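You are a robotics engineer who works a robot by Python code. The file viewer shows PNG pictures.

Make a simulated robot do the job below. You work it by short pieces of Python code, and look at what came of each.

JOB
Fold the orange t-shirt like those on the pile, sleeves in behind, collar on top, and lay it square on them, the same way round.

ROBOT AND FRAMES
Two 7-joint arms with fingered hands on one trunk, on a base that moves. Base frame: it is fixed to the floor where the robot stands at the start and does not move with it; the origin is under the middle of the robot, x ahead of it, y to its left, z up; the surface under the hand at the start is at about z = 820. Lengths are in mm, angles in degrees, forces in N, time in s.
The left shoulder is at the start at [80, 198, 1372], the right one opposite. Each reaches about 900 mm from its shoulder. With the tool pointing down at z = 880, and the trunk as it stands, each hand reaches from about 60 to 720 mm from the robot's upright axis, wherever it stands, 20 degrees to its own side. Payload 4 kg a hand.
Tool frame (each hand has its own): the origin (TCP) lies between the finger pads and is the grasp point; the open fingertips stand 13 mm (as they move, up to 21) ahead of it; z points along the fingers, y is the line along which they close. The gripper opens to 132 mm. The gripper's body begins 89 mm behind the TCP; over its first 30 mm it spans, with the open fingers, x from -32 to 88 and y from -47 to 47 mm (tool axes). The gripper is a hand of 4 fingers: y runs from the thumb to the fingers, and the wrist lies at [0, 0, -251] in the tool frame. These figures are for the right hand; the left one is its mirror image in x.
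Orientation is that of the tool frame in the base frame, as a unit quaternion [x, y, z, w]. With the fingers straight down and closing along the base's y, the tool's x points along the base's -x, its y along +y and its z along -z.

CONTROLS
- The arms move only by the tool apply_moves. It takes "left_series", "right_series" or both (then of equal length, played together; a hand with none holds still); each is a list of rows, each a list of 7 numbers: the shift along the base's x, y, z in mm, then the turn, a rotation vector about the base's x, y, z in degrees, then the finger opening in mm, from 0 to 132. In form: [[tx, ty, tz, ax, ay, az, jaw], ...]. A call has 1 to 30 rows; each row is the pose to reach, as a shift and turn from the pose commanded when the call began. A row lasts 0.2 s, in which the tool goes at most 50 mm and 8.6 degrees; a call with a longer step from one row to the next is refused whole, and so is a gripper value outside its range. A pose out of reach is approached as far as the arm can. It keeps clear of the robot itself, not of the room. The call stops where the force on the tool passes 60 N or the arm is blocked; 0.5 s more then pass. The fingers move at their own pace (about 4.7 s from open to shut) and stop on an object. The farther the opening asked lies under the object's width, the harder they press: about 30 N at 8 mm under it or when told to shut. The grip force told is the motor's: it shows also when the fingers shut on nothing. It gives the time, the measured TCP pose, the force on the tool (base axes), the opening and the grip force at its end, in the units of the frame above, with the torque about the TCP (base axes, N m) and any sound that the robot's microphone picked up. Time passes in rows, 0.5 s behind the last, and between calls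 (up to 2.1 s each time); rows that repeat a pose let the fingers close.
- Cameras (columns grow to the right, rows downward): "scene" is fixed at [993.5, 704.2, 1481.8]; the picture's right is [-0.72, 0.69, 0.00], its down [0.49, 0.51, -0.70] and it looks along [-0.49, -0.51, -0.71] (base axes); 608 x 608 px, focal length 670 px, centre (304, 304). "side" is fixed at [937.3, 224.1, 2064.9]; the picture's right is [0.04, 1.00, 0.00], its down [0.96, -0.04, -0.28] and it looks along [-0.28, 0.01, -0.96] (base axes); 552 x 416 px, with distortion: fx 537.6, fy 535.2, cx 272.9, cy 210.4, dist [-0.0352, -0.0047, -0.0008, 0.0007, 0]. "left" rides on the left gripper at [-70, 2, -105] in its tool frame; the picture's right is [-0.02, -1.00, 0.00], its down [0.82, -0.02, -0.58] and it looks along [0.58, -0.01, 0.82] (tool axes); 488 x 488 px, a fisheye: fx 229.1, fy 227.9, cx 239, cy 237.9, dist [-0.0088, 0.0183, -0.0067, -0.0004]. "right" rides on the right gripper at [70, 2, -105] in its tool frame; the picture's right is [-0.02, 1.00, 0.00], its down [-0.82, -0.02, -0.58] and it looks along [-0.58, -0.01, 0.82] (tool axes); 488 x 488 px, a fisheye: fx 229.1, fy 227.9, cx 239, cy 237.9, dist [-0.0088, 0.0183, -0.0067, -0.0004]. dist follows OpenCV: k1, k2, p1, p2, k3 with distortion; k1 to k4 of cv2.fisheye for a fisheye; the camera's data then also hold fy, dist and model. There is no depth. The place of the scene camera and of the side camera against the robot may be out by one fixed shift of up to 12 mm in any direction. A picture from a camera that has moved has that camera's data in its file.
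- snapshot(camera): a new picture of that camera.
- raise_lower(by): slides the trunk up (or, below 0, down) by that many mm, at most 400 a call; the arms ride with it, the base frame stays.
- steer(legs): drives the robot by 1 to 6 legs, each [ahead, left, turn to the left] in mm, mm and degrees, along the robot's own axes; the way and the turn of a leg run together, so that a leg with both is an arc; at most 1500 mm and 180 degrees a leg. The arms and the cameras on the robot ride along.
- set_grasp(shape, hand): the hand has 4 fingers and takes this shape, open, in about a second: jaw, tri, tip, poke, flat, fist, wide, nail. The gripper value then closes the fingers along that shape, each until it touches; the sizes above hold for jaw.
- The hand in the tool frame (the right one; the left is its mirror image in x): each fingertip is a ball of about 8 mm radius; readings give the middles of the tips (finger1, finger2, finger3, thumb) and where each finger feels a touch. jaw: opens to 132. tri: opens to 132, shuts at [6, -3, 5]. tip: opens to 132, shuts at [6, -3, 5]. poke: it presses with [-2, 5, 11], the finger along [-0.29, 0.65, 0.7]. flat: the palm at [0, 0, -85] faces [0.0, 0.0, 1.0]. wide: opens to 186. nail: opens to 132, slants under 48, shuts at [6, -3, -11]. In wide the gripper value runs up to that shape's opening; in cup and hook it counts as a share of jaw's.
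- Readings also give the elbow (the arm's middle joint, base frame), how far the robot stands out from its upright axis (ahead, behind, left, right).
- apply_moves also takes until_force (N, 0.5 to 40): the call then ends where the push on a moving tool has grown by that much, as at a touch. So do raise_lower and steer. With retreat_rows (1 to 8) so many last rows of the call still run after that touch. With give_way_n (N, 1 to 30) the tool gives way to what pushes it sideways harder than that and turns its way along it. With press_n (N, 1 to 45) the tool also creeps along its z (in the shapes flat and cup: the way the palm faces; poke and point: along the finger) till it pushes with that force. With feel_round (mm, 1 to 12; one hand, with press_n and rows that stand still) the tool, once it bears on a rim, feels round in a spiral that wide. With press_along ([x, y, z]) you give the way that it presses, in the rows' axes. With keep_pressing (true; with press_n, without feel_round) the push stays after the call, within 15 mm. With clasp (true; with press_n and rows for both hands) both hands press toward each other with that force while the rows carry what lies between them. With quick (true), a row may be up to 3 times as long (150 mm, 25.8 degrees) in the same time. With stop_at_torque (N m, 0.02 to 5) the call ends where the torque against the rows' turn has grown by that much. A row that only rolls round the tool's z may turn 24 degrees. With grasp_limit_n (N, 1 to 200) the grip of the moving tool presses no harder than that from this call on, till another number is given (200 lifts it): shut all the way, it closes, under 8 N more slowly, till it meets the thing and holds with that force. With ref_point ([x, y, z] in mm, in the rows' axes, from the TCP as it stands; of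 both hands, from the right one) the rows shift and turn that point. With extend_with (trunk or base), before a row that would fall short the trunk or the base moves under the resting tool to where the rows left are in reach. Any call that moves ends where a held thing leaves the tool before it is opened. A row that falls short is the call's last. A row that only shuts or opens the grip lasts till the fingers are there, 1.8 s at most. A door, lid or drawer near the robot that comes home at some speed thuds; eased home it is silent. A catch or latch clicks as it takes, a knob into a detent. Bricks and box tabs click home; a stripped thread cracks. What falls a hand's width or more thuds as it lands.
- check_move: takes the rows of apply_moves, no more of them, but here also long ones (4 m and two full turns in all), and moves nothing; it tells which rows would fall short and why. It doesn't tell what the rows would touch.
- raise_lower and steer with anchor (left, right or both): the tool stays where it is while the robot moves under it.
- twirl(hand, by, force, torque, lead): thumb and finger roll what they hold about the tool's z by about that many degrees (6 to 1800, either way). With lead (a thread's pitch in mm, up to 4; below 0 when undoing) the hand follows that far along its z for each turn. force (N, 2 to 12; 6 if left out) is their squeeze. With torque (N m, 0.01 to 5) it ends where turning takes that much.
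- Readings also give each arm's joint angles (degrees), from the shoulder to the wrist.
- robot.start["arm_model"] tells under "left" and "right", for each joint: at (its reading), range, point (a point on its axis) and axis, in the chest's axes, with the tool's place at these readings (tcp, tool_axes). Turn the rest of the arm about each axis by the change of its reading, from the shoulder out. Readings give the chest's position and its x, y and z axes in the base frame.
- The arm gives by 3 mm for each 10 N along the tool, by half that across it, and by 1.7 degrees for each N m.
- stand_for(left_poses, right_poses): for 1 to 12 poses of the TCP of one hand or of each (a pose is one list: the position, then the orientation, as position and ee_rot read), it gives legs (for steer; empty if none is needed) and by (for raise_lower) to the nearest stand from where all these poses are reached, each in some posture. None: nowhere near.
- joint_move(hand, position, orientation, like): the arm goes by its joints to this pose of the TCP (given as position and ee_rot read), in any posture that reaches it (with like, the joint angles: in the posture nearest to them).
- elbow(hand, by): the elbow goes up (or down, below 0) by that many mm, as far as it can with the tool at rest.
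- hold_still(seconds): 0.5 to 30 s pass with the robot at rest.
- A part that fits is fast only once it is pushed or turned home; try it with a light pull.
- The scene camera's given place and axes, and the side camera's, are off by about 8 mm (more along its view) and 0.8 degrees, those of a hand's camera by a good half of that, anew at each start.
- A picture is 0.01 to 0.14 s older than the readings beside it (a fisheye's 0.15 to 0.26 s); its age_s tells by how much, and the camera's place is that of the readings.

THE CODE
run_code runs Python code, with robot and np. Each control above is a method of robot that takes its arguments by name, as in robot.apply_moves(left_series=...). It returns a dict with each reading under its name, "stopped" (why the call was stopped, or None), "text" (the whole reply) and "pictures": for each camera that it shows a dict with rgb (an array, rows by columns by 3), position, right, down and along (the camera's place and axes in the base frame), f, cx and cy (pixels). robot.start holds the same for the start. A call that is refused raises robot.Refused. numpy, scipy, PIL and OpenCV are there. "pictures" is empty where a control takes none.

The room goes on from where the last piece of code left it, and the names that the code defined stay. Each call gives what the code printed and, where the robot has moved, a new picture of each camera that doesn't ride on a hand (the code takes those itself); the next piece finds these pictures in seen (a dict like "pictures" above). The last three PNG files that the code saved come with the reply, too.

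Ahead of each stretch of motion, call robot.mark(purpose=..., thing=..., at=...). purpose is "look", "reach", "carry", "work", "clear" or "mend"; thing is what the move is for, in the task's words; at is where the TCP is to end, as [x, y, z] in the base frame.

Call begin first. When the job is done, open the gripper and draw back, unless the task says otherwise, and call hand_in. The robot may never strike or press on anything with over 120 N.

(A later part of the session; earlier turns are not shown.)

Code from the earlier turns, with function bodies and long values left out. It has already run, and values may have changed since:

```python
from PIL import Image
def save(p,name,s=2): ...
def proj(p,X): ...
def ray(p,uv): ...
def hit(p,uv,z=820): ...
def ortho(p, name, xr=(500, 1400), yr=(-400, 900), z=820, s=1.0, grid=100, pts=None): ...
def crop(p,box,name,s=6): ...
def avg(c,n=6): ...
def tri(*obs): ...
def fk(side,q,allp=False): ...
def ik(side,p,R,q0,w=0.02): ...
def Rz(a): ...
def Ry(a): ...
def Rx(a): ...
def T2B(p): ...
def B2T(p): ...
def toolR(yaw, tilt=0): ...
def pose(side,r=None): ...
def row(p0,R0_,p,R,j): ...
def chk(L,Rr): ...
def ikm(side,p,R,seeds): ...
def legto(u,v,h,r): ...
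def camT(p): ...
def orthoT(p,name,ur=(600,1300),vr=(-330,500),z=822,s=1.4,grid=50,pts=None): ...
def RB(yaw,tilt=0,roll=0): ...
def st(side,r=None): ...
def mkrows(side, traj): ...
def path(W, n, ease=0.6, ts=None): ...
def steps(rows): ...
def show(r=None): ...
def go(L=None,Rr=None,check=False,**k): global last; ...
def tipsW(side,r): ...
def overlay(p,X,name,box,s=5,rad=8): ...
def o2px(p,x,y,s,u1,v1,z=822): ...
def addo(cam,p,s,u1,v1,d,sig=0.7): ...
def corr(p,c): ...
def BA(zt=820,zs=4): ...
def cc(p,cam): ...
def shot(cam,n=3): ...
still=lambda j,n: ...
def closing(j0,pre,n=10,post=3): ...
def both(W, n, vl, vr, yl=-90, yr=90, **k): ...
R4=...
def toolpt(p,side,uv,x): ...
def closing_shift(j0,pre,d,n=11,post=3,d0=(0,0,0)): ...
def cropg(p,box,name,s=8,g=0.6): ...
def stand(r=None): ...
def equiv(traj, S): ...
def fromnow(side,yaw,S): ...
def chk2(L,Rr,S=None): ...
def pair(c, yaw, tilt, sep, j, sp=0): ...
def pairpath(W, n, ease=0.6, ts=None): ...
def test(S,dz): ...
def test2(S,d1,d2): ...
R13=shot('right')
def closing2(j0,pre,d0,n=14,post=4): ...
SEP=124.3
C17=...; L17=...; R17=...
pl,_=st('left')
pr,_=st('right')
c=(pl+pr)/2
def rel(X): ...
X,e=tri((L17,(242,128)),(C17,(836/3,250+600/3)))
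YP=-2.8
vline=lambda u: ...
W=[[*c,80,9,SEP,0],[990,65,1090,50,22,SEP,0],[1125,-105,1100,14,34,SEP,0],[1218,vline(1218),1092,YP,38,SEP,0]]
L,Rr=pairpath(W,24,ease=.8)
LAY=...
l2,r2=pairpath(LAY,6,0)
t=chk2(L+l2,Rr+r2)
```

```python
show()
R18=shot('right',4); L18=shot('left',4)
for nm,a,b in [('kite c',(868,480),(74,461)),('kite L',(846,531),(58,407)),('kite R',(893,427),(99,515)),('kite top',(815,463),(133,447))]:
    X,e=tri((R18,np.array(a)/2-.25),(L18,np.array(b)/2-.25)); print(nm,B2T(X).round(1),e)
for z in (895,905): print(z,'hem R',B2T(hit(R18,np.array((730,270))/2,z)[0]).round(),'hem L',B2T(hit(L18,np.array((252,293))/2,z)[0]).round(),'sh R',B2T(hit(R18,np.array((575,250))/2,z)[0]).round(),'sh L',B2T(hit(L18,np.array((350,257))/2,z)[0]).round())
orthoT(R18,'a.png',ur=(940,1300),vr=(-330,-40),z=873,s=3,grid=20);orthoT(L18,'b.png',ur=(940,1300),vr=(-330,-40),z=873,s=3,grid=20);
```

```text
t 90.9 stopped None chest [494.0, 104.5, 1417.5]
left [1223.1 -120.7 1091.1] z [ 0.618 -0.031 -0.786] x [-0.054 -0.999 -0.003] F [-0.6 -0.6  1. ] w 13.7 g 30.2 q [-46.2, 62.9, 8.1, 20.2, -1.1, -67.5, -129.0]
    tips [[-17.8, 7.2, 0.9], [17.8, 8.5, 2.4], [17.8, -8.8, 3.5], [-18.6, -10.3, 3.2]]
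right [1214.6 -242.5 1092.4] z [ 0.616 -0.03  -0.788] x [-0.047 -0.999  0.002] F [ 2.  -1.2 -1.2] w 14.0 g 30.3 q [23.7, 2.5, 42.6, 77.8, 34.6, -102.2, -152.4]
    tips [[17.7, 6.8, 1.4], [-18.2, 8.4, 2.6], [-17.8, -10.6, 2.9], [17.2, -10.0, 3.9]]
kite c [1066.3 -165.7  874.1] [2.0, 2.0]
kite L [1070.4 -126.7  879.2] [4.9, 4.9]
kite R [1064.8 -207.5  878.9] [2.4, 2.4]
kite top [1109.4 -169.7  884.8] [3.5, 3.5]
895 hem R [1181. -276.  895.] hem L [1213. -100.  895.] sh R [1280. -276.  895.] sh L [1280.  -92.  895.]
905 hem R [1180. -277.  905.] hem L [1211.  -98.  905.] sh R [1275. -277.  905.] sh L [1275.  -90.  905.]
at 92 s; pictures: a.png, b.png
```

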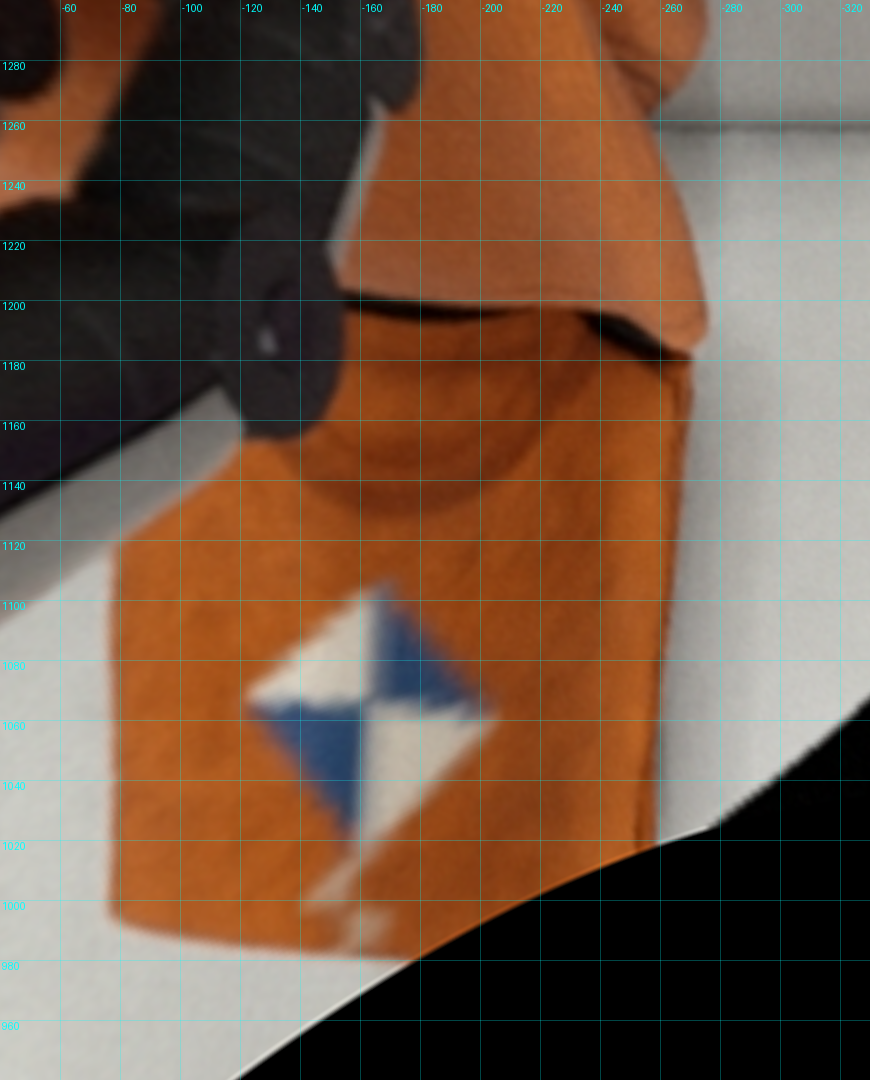

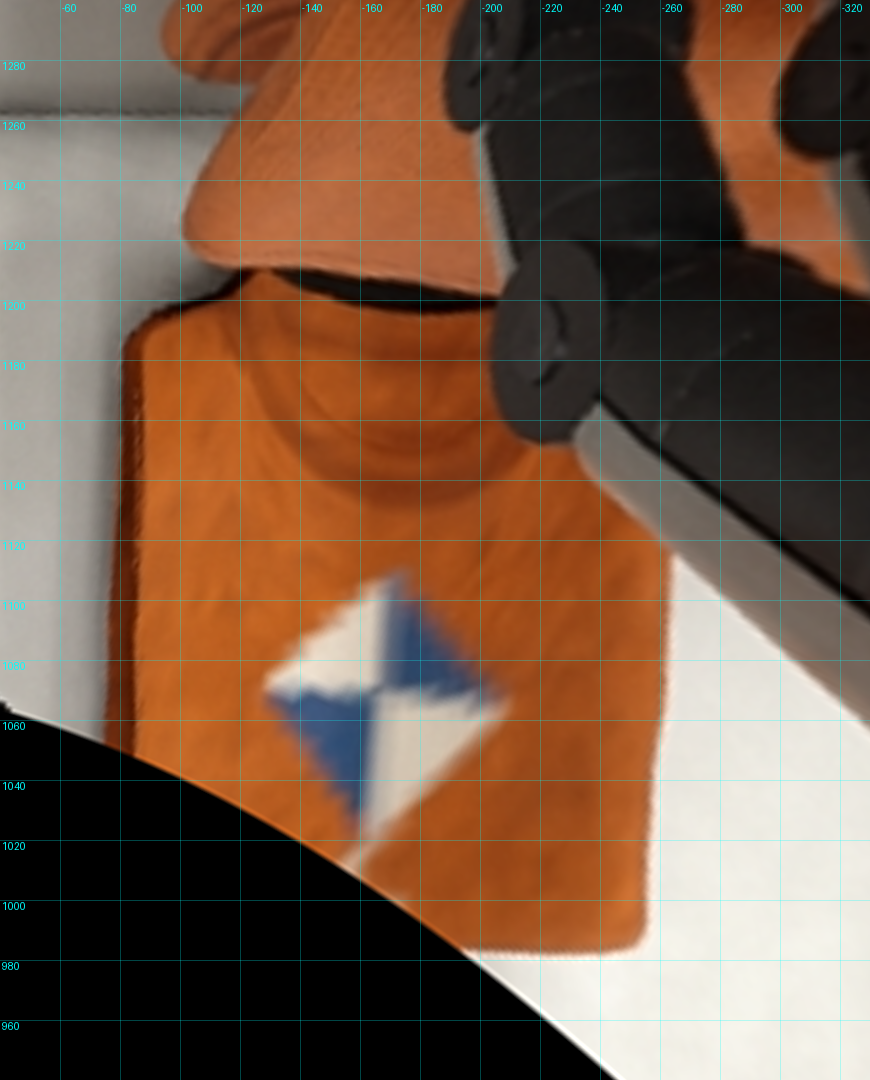

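```python
pl,_=st('left'); pr,_=st('right'); c=(pl+pr)/2
YP=-2.9
vline=lambda u:-168+(u-1000)*np.tan(np.radians(YP))
W=[[*c,YP,38,SEP,0]]+[[u,vline(u),z,YP,38,SEP,0] for u,z in ((1217,1069),(1200,1056),(1165,1045),(1135,1030))]
L,Rr=pairpath(W,12,ease=.5)
t=chk2(L,Rr); print(t)
if 'every row' in t:
    robot.mark(purpose='carry',thing='orange t-shirt, lay on the pile',at=T2B([1005,-230,912]).round().tolist())
    go(L,Rr)
    R19=shot('right'); L19=shot('left'); save(R19,'r.png');save(L19,'l.png')
```

```text
every row is in reach
{'left_series': (np.float64(12.8), np.float64(0.3)), 'right_series': (np.float64(12.8), np.float64(0.3))}
t 95.1 stopped None chest [492.3, 104.7, 1417.6]
left [1135.2 -110.6 1030.2] z [ 0.612 -0.032 -0.79 ] x [-0.048 -0.999  0.002] F [ 1.1 -0.9  1.7] w 13.7 g 29.5 q [-49.8, 28.1, 31.2, 40.3, 2.6, -79.2, -124.2]
    tips [[-17.8, 7.2, 0.9], [17.8, 8.5, 2.4], [17.8, -8.8, 3.5], [-18.6, -10.3, 3.2]]
right [1131.1 -236.5 1030.7] z [ 0.616 -0.036 -0.787] x [-0.053 -0.999  0.004] F [ 1.7 -0.2 -1.5] w 14.0 g 30.2 q [24.4, -15.9, 41.4, 92.3, 31.9, -95.4, -156.0]
    tips [[17.7, 6.8, 1.4], [-18.2, 8.4, 2.6], [-17.8, -10.6, 2.9], [17.2, -10.0, 3.9]]
NOTE ["left joints allow a turn about the tool's z of: [40.0, -290.0]", "right joints allow a turn about the tool's z of: [330.0, -10.0]"]
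at 96 s; pictures: scene, side, r.png, l.png
```

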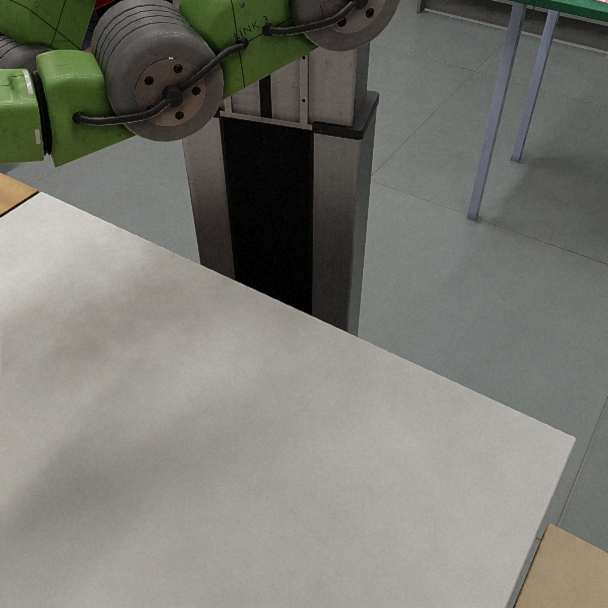

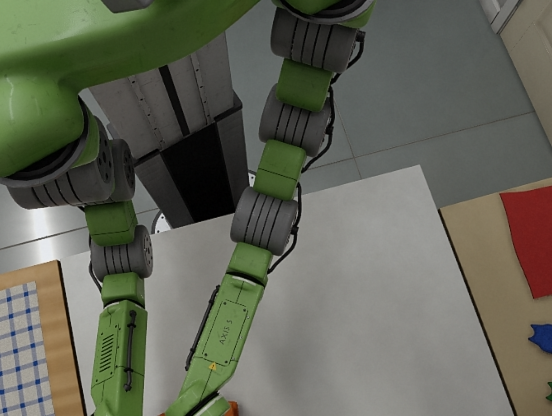

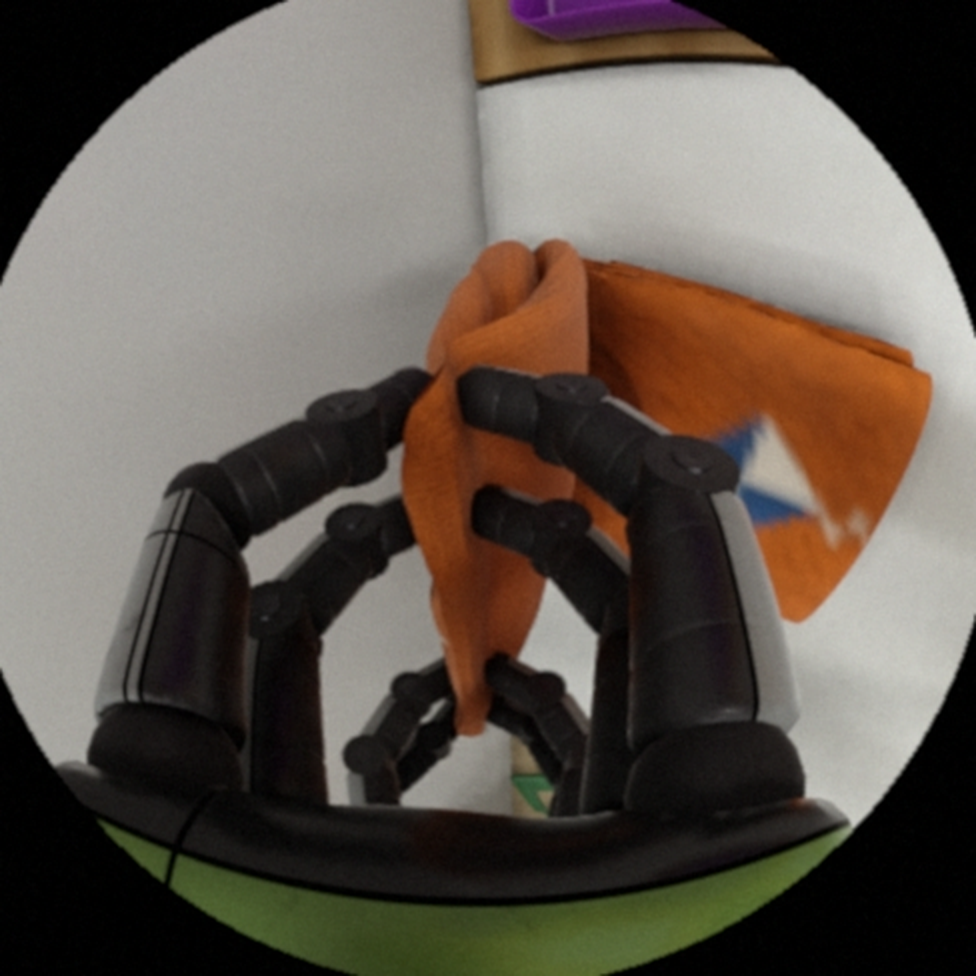

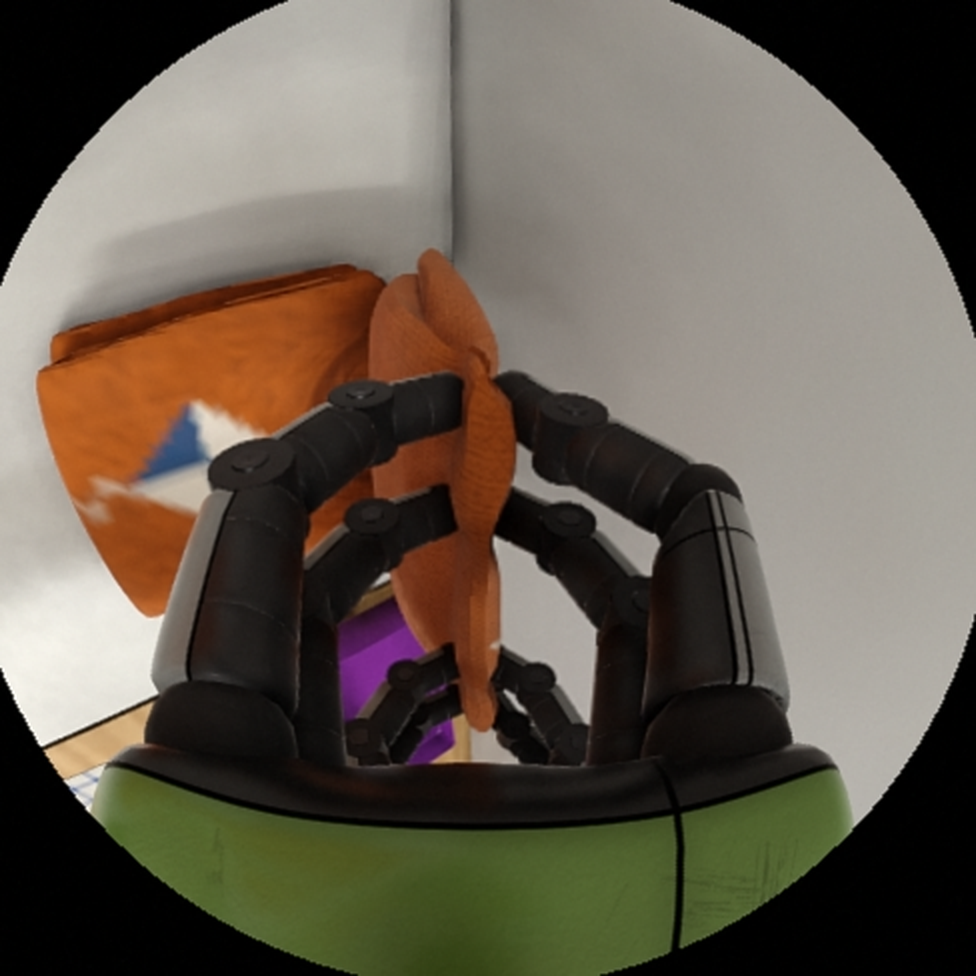

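```python
pl,_=st('left'); pr,_=st('right'); c=(pl+pr)/2
W=[[*c,YP,38,SEP,0]]+[[u,vline(u)+1.5,z,YP,38,SEP,0] for u,z in ((1097,996),(1060,956),(1032,925),(1015,911))]
L,Rr=pairpath(W,14,ease=.6)
t=chk2(L,Rr); print(t)
if 'every row' in t:
    go(L,Rr)
    R20=shot('right'); L20=shot('left'); save(R20,'r.png');save(L20,'l.png')
```

```text
every row is in reach
{'left_series': (np.float64(16.1), np.float64(0.3)), 'right_series': (np.float64(16.1), np.float64(0.3))}
t 101.3 stopped None chest [491.0, 104.5, 1417.6]
left [1018.4 -105.4  911.4] z [ 0.614 -0.032 -0.789] x [-0.049 -0.999  0.003] F [-1.3 -2.2  1.9] w 13.7 g 30.2 q [-57.4, 5.3, 33.2, 52.6, -5.2, -73.1, -114.9]
    tips [[-17.8, 7.2, 0.9], [17.8, 8.5, 2.4], [17.8, -8.8, 3.5], [-18.6, -10.3, 3.2]]
right [1012.8 -229.6  910.8] z [ 0.616 -0.036 -0.787] x [-0.053 -0.999  0.004] F [ 2.2 -0.4 -0.1] w 14.0 g 29.4 q [27.0, -34.9, 28.7, 103.0, 24.5, -69.3, -170.0]
    tips [[17.7, 6.8, 1.4], [-18.2, 8.4, 2.6], [-17.8, -10.6, 2.9], [17.2, -10.0, 3.9]]
NOTE ["left joints allow a turn about the tool's z of: [50.0, -280.0]", "right joints allow a turn about the tool's z of: [250.0, 0.0]"]
at 102 s; pictures: scene, side, r.png, l.png
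```

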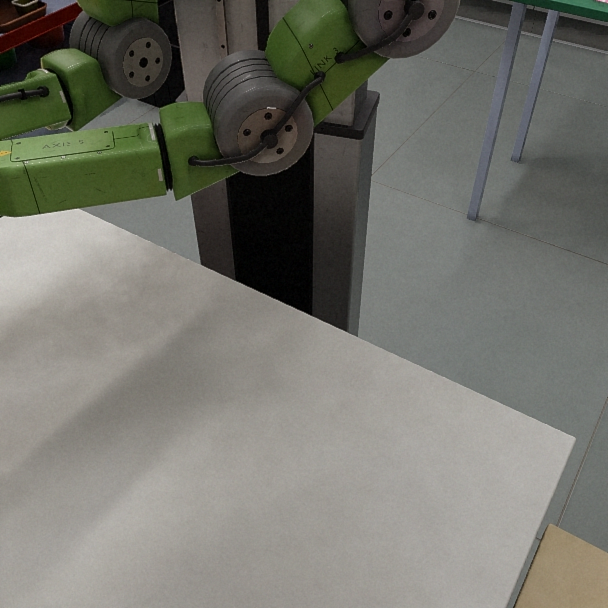

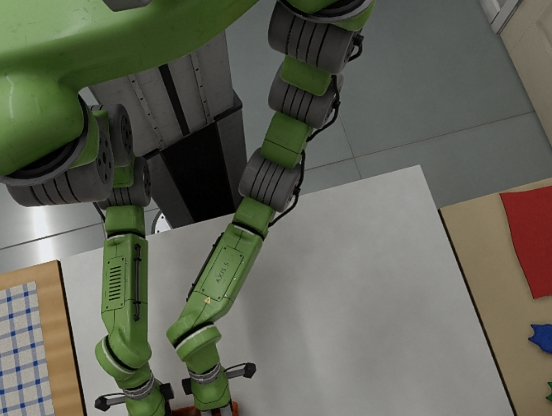

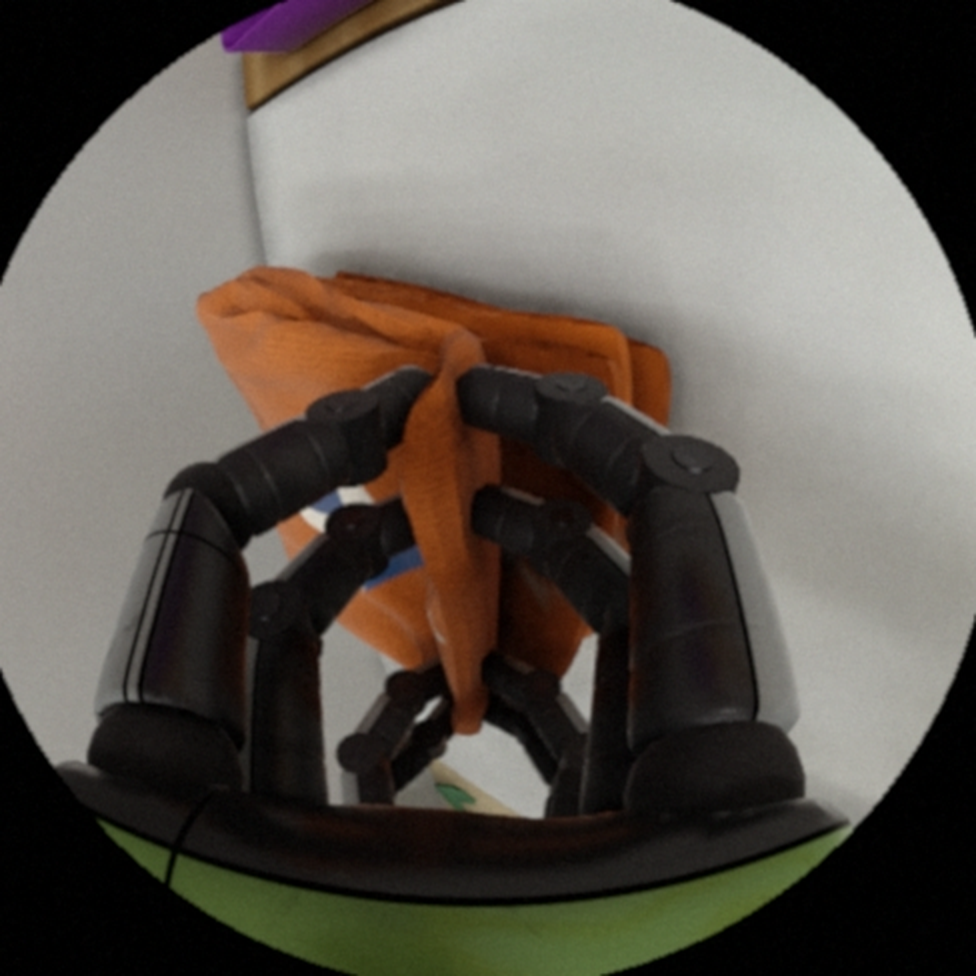

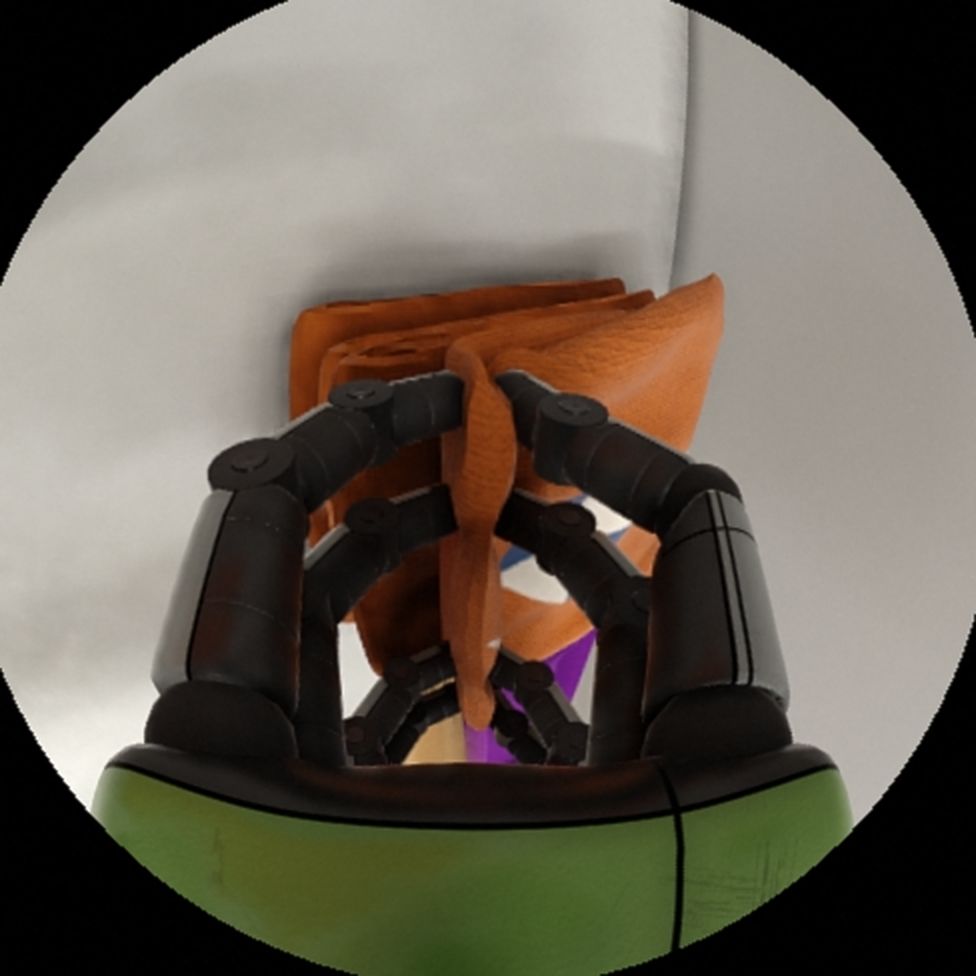

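```python
for z in (890,900,910,920):
    print(z,'R cam',B2T(hit(R20,np.array([(198,300),(255,267),(405,667)])/2-.25,z)).round()[:,:2].tolist(),'L cam',B2T(hit(L20,np.array([(718,275),(660,297)])/2-.25,z)).round()[:,:2].tolist())
X,e=tri((R20,np.array((405,667))/2),(L20,np.array((718,275))/2)); print('left shoulder',B2T(X).round(),e)
X,e=tri((R20,np.array((470,735))/2),(L20,np.array((478,385))/2)); print('ridge left end',B2T(X).round(),e)
X,e=tri((R20,np.array((440,640))/2),(L20,np.array((493,645))/2)); print('tail end',B2T(X).round(),e)
print('pile near corners',B2T(hit(R20,np.array([(622,328)])/2,868)).round(),B2T(hit(L20,np.array([(328,350)])/2,868)).round())
orthoT(R20,'a.png',ur=(940,1300),vr=(-330,-40),z=900,s=3,grid=20);orthoT(L20,'b.png',ur=(940,1300),vr=(-330,-40),z=900,s=3,grid=20);
```

```text
890 R cam [[1247.0, -266.0], [1149.0, -281.0], [1105.0, -19.0]] L cam [[1207.0, -71.0], [1143.0, -79.0]]
900 R cam [[1215.0, -269.0], [1127.0, -282.0], [1088.0, -47.0]] L cam [[1183.0, -68.0], [1125.0, -75.0]]
910 R cam [[1183.0, -271.0], [1106.0, -283.0], [1071.0, -76.0]] L cam [[1159.0, -64.0], [1107.0, -71.0]]
920 R cam [[1152.0, -274.0], [1084.0, -284.0], [1054.0, -104.0]] L cam [[1135.0, -60.0], [1089.0, -66.0]]
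left shoulder [1088.  -56.  920.] [17.9, 17.9]
ridge left end [1014.  -78.  921.] [0.5, 0.5]
tail end [1013. -171.  929.] [0.8, 0.8]
pile near corners [[ 986. -259.  868.]] [[999. -80. 868.]]
at 102 s; pictures: a.png, b.png
```

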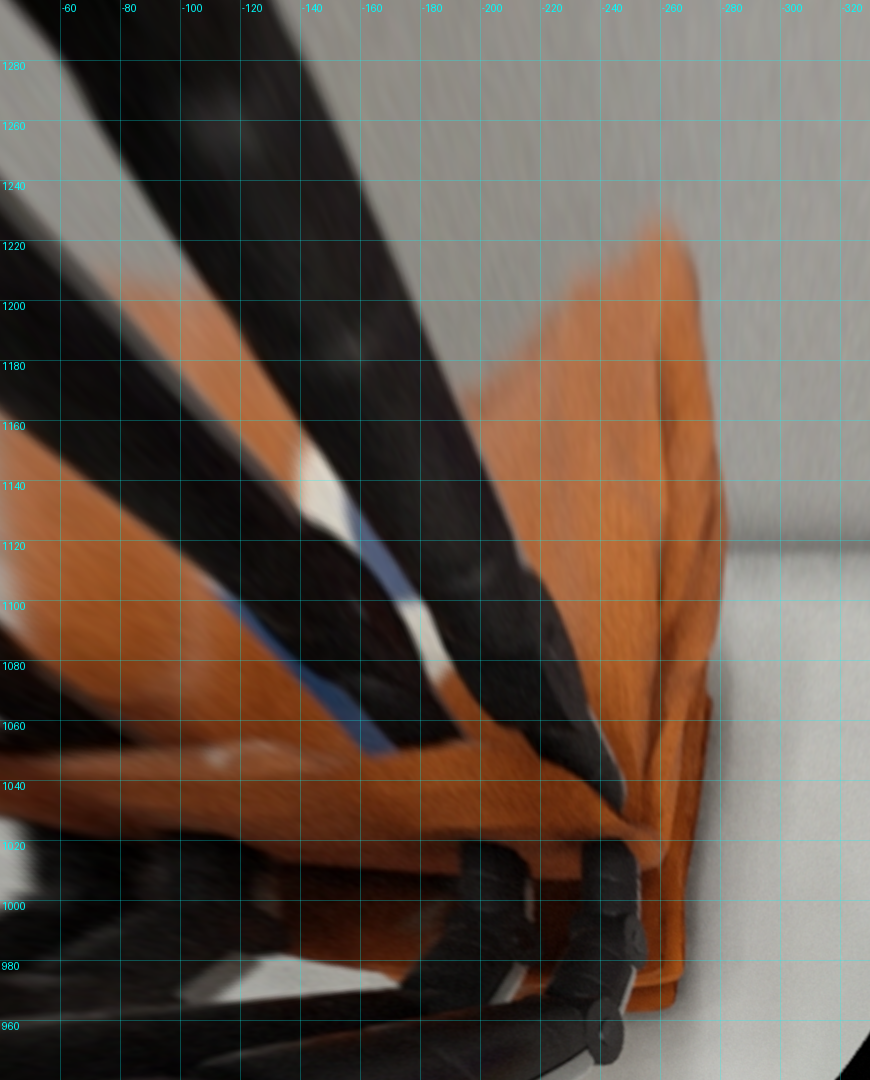

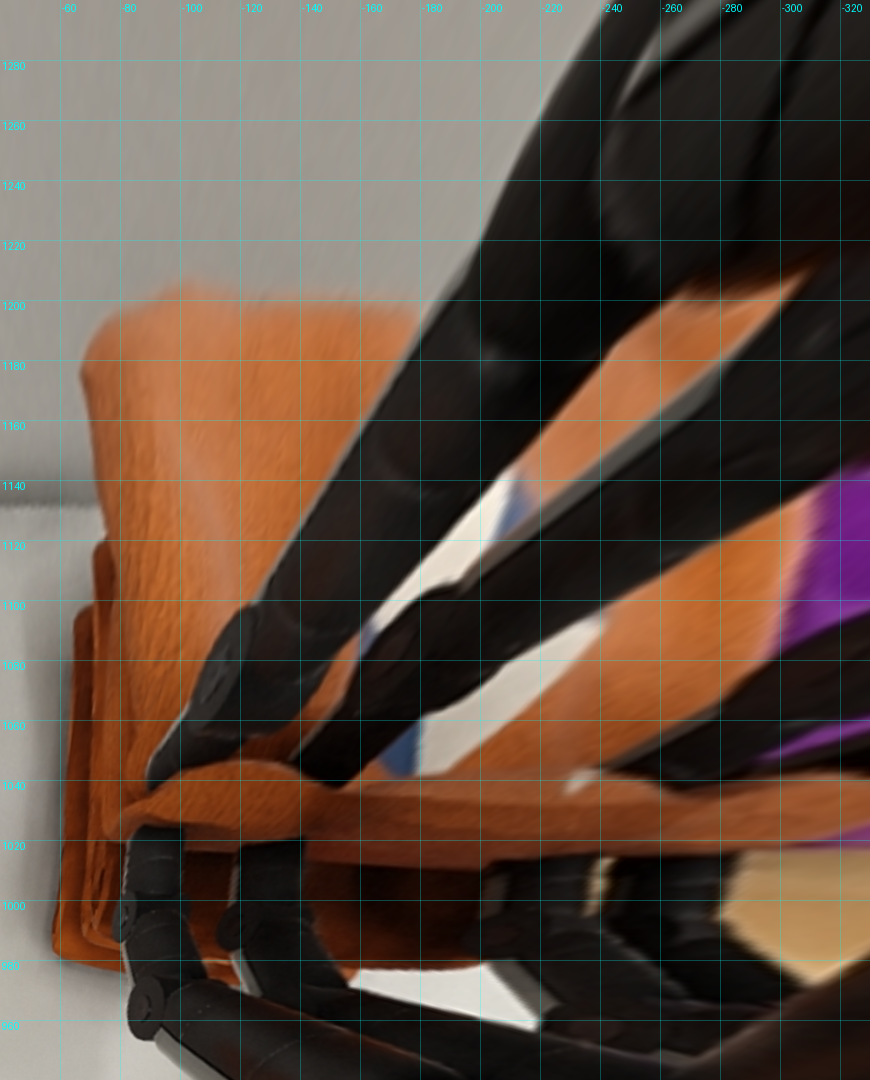

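```python
pl,_=st('left'); pr,_=st('right'); c=(pl+pr)/2
v0=c[1]
L0,R0_r=pairpath([[*c,YP,38,SEP,0],[1009,v0+.3,908,YP,37,SEP,0]],3)
W=[[1009,v0+.3,908,YP,37,SEP,15],[1008,v0+.3,909,YP,36,SEP,32],[997,v0+1,912,YP,34,SEP,44],[975,v0+2,922,YP,31,SEP,56],[958,v0+3,950,YP,28,SEP+6,68]]
L,Rr=pairpath(W,13,ease=0,ts=[0,.33,.55,.78,1])
t=chk2(L0+L,R0_r+Rr); print(t)
if 'every row' in t:
    go(L0,R0_r)
    robot.mark(purpose='clear',thing='orange t-shirt on the pile',at=T2B([958,-230,950]).round().tolist())
    go(L,Rr)
    R21=shot('right'); L21=shot('left'); save(R21,'r.png');save(L21,'l.png')
```

```text
every row is in reach
{'left_series': (np.float64(3.2), np.float64(0.4)), 'right_series': (np.float64(3.2), np.float64(0.5))}
t 102.6 stopped None chest [491.1, 104.5, 1417.6]
left [1013.  -105.   908.8] z [ 0.609 -0.03  -0.793] x [-0.055 -0.998 -0.005] F [-0.6 -2.2  1.5] w 13.7 g 29.2 q [-57.8, 4.5, 33.5, 53.0, -5.0, -73.6, -115.0]
    tips [[-17.8, 7.2, 0.9], [17.8, 8.5, 2.4], [17.8, -8.8, 3.5], [-18.6, -10.3, 3.2]]
right [1005.6 -229.1  908.1] z [ 0.6   -0.021 -0.8  ] x [-0.048 -0.999 -0.009] F [3.5 0.2 0.1] w 14.0 g 29.3 q [27.8, -35.6, 29.0, 103.2, 26.1, -70.8, -170.5]
    tips [[17.7, 6.8, 1.4], [-18.2, 8.4, 2.6], [-17.8, -10.6, 2.9], [17.2, -10.0, 3.9]]
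NOTE ["left joints allow a turn about the tool's z of: [50.0, -280.0]", "right joints allow a turn about the tool's z of: [220.0, 0.0]"]
{'left_series': (np.float64(13.5), np.float64(1.1)), 'right_series': (np.float64(13.5), np.float64(1.1))}
t 105.9 stopped None chest [490.6, 104.6, 1417.6]
left [960.7 -98.7 950.1] z [ 0.466 -0.026 -0.884] x [-0.051 -0.999  0.002] F [-1.5 -0.9  0.7] w 67.2 g 0.1 q [-58.7, -3.7, 45.7, 59.1, 11.0, -94.9, -111.9]
    tips [[-18.3, 40.8, 4.8], [17.9, 42.7, 4.7], [18.7, -42.0, 4.9], [-18.4, -42.3, 4.5]]
right [ 954.7 -229.7  950.1] z [ 0.474 -0.027 -0.88 ] x [-0.053 -0.999  0.002] F [ 1.8 -0.  -2.8] w 68.0 g 0.0 q [28.7, -43.4, 37.7, 111.2, 32.0, -92.6, -161.9]
    tips [[17.5, 41.6, 5.6], [-18.0, 42.3, 5.9], [-18.0, -42.4, 5.2], [18.9, -42.1, 6.3]]
NOTE ["left joints allow a turn about the tool's z of: [60.0, -280.0]", "right joints allow a turn about the tool's z of: [10.0, -10.0]"]
at 106 s; pictures: scene, side, r.png, l.png
```

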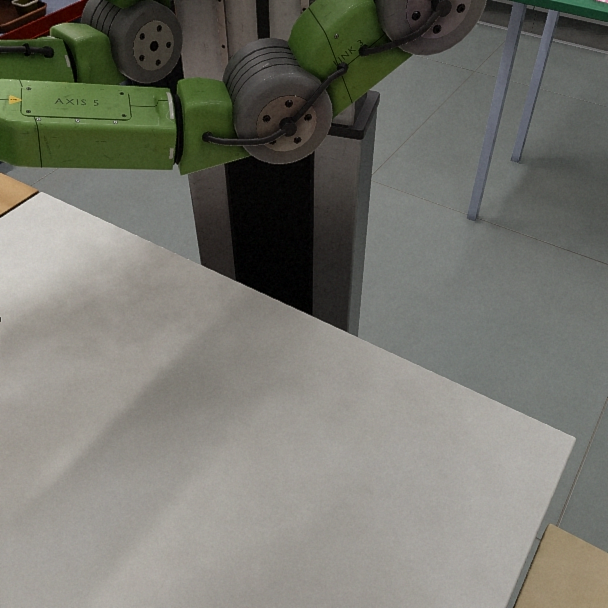

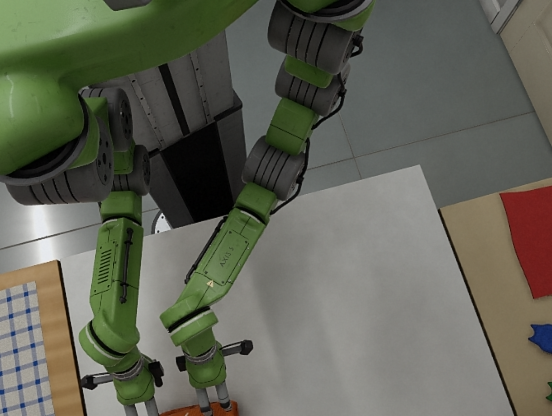

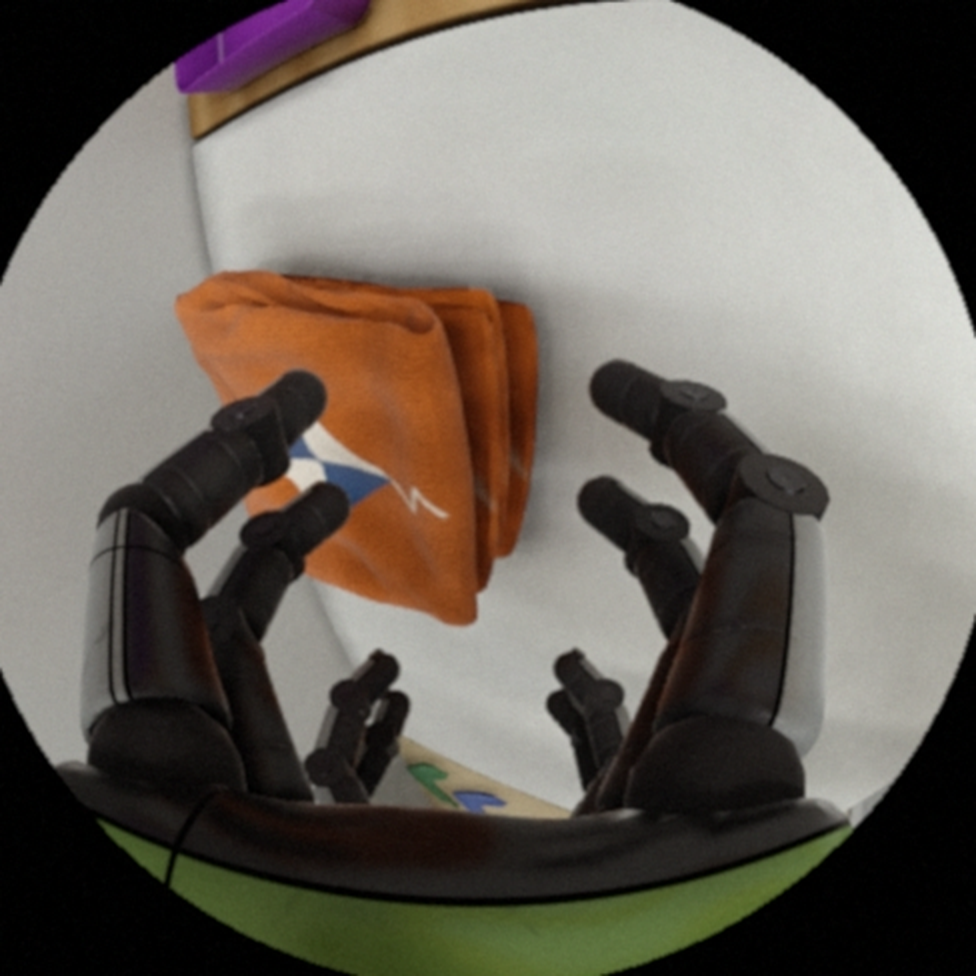

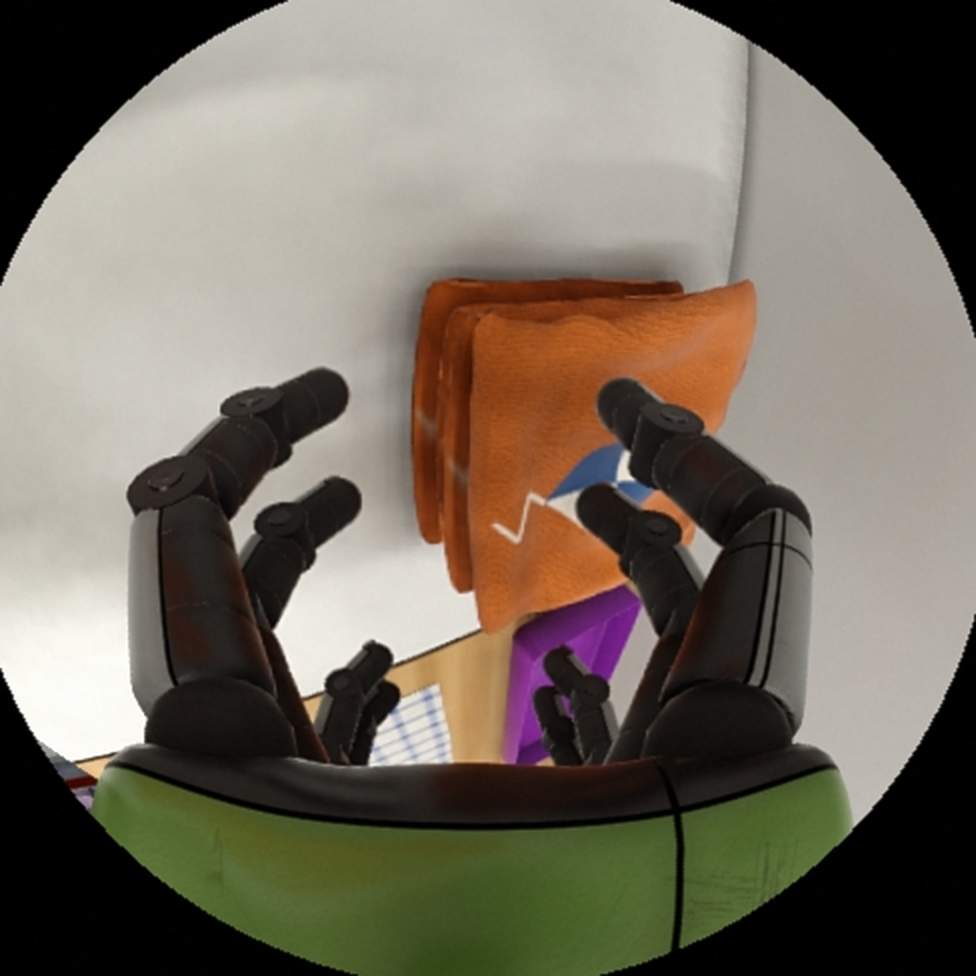

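```python
pl,_=st('left'); pr,_=st('right'); c=(pl+pr)/2
W=[[*c,YP,28,131,68],[968,-166,1030,YP,25,150,105],[1000,-170,1115,YP,24,170,132]]
L,Rr=pairpath(W,12)
t=chk2(L,Rr); print(t)
if 'every row' in t:
    robot.mark(purpose='clear',thing='orange t-shirt on the pile',at=T2B([996,-255,1115]).round().tolist())
    go(L,Rr)
    R22=shot('right',6); L22=shot('left',6); save(R22,'r.png');save(L22,'l.png')
    a=orthoT(R22,'a.png',ur=(940,1280),vr=(-320,-30),z=895,s=2.5,grid=20);b=orthoT(L22,'b.png',ur=(940,1280),vr=(-320,-30),z=895,s=2.5,grid=20)
    A,B=Image.open('a.png'),Image.open('b.png'); I=Image.new('RGB',(A.width*2,A.height)); I.paste(B,(0,0)); I.paste(A,(A.width,0)); I.save('c.png'); save(R22,'r.png');save(L22,'l.png')
```

```text
every row is in reach
{'left_series': (np.float64(18.9), np.float64(0.6)), 'right_series': (np.float64(19.0), np.float64(0.7))}
t 108.8 stopped None chest [491.8, 104.4, 1417.1]
left [1004.8  -85.8 1114.6] z [ 0.4   -0.018 -0.916] x [-0.05  -0.999 -0.003] F [-0.5 -1.5  0.9] w 131.9 g 0.0 q [-52.8, 8.2, 59.3, 53.3, 30.9, -125.4, -106.9]
    tips [[-17.9, 74.3, 5.7], [17.5, 74.7, 5.8], [18.0, -75.2, 6.1], [-17.9, -73.7, 6.0]]
right [ 995.8 -255.1 1115.5] z [ 0.4   -0.021 -0.916] x [-0.052 -0.999 -0.   ] F [-0.7 -0.  -0.8] w 131.6 g 0.0 q [31.5, -39.1, 74.0, 97.1, 58.6, -139.4, -136.3]
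    tips [[17.8, 74.7, 5.4], [-17.5, 73.5, 4.9], [-18.3, -73.7, 5.1], [19.2, -74.1, 5.5]]
NOTE ["left joints allow a turn about the tool's z of: [70.0, -280.0]", "right joints allow a turn about the tool's z of: [30.0, -50.0]"]
at 109 s; pictures: scene, side, c.png, r.png, l.png
```

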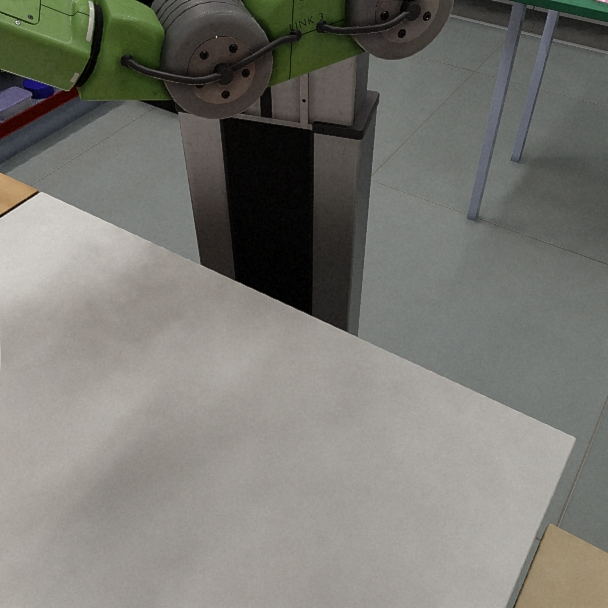

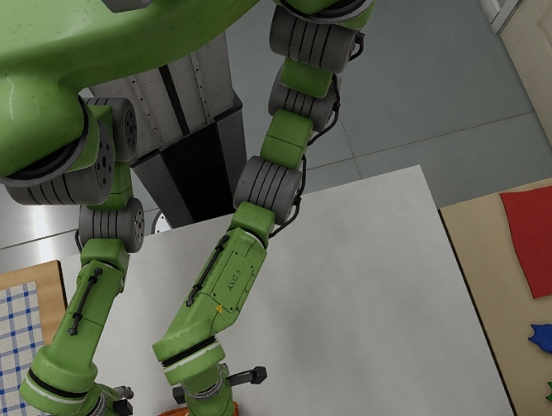

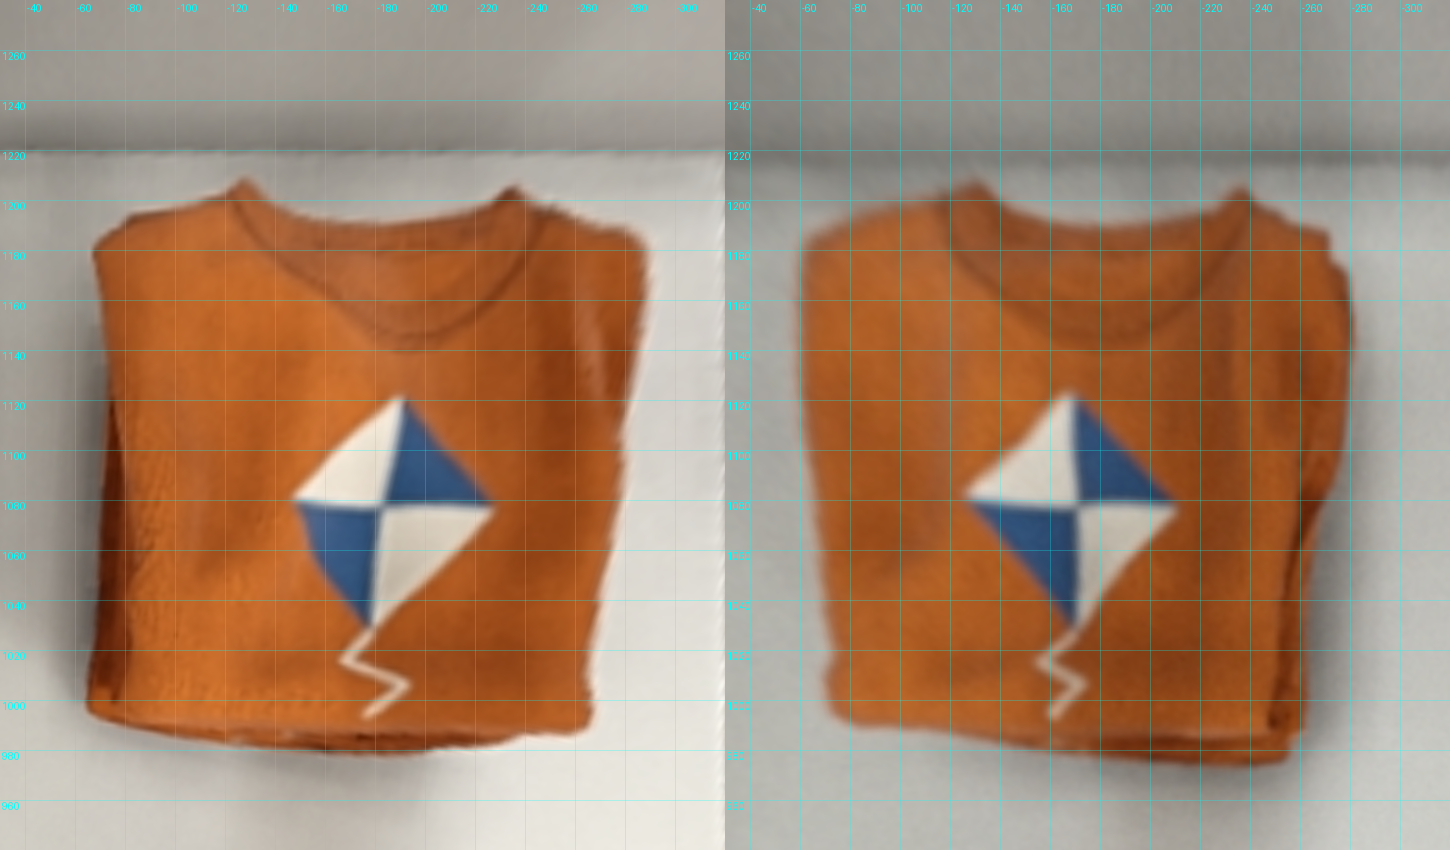

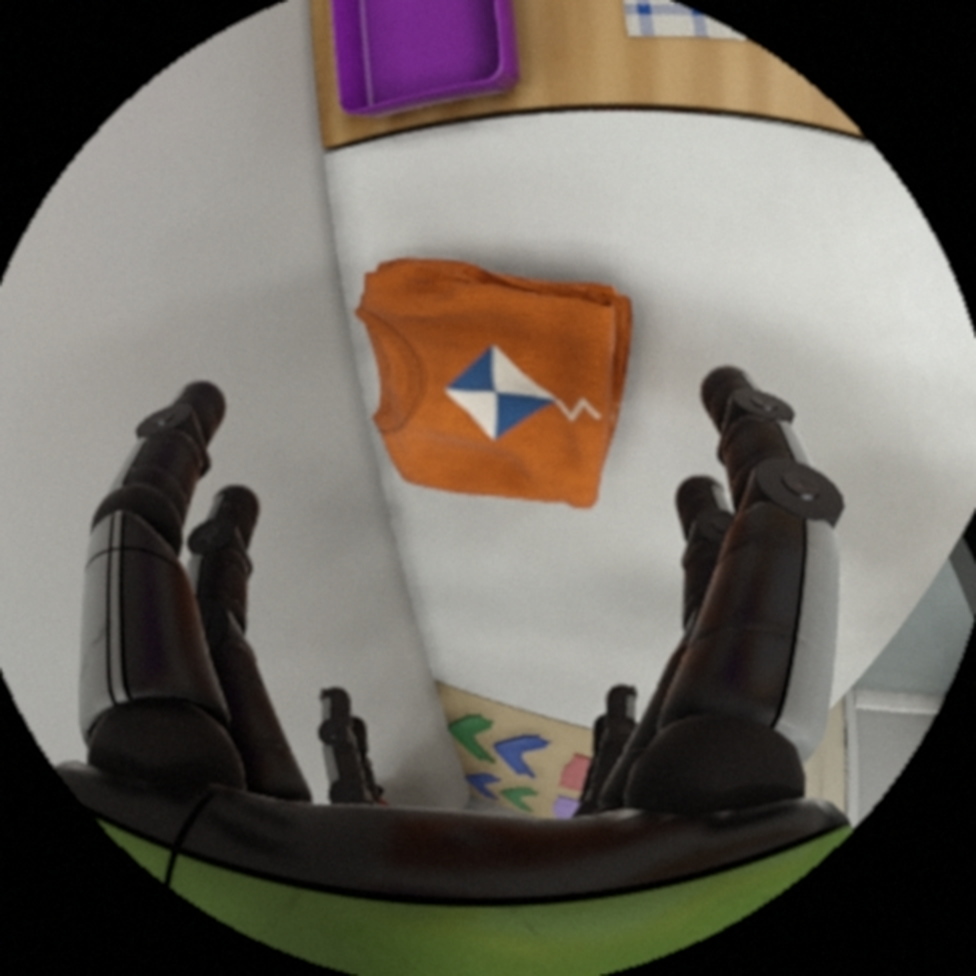

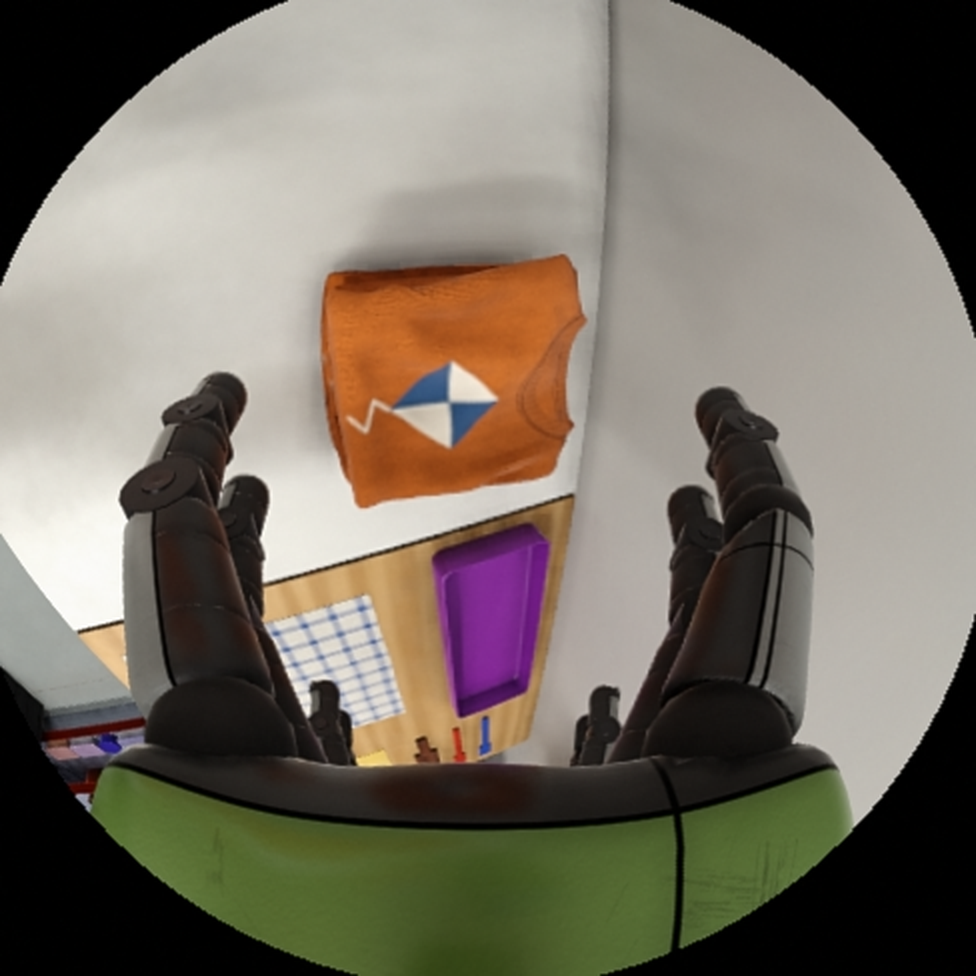

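```python
def o2(p,x,y): return o2px(p,x,y,2.5,1280,-30,895)
for nm,a,b in [('kite c',(382,508),(1078,508)),('kite top',(402,395),(1072,390)),('kite L',(293,498),(963,493)),('kite R',(495,511),(1177,511)),('kite b',(370,630),(1078,632)),('tail end',(364,717),(1050,718)),('collar L',(246,177),(980,180)),('collar R',(514,186),(1240,186)),('neck',(410,350),(1098,348)),('shoulder L',(94,250),(803,245)),('shoulder R',(642,235),(1328,235)),('fold R',(590,728),(1272,730)),('fold L',(128,718),(833,718))]:
    X,e=tri((L22,o2(L22,*a)),(R22,o2(R22,b[0]-725,b[1]))); print(nm,B2T(X).round(),e)
cropg(L22,(150,115,310,265),'a.png',6,0.8);cropg(R22,(170,115,330,265),'b.png',6,0.8);cropg(R21,(80,120,280,260),'c.png',6,0.8)
```

```text
kite c [1072. -177.  906.] [0.4, 0.4]
kite top [1112. -179.  916.] [0.2, 0.2]
kite L [1073. -138.  916.] [0.2, 0.2]
kite R [1069. -217.  912.] [0.5, 0.5]
kite b [1026. -174.  902.] [0.6, 0.6]
tail end [ 991. -168.  910.] [0.7, 0.7]
collar L [1212. -130.  891.] [0.4, 0.4]
collar R [1206. -236.  895.] [0.0, 0.0]
neck [1132. -186.  910.] [0.1, 0.1]
shoulder L [1176.  -67.  901.] [0.6, 0.6]
shoulder R [1175. -273.  910.] [0.5, 0.5]
fold R [ 987. -253.  912.] [0.9, 0.9]
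fold L [992. -79. 903.] [0.2, 0.2]
at 109 s; pictures: a.png, b.png, c.png
```

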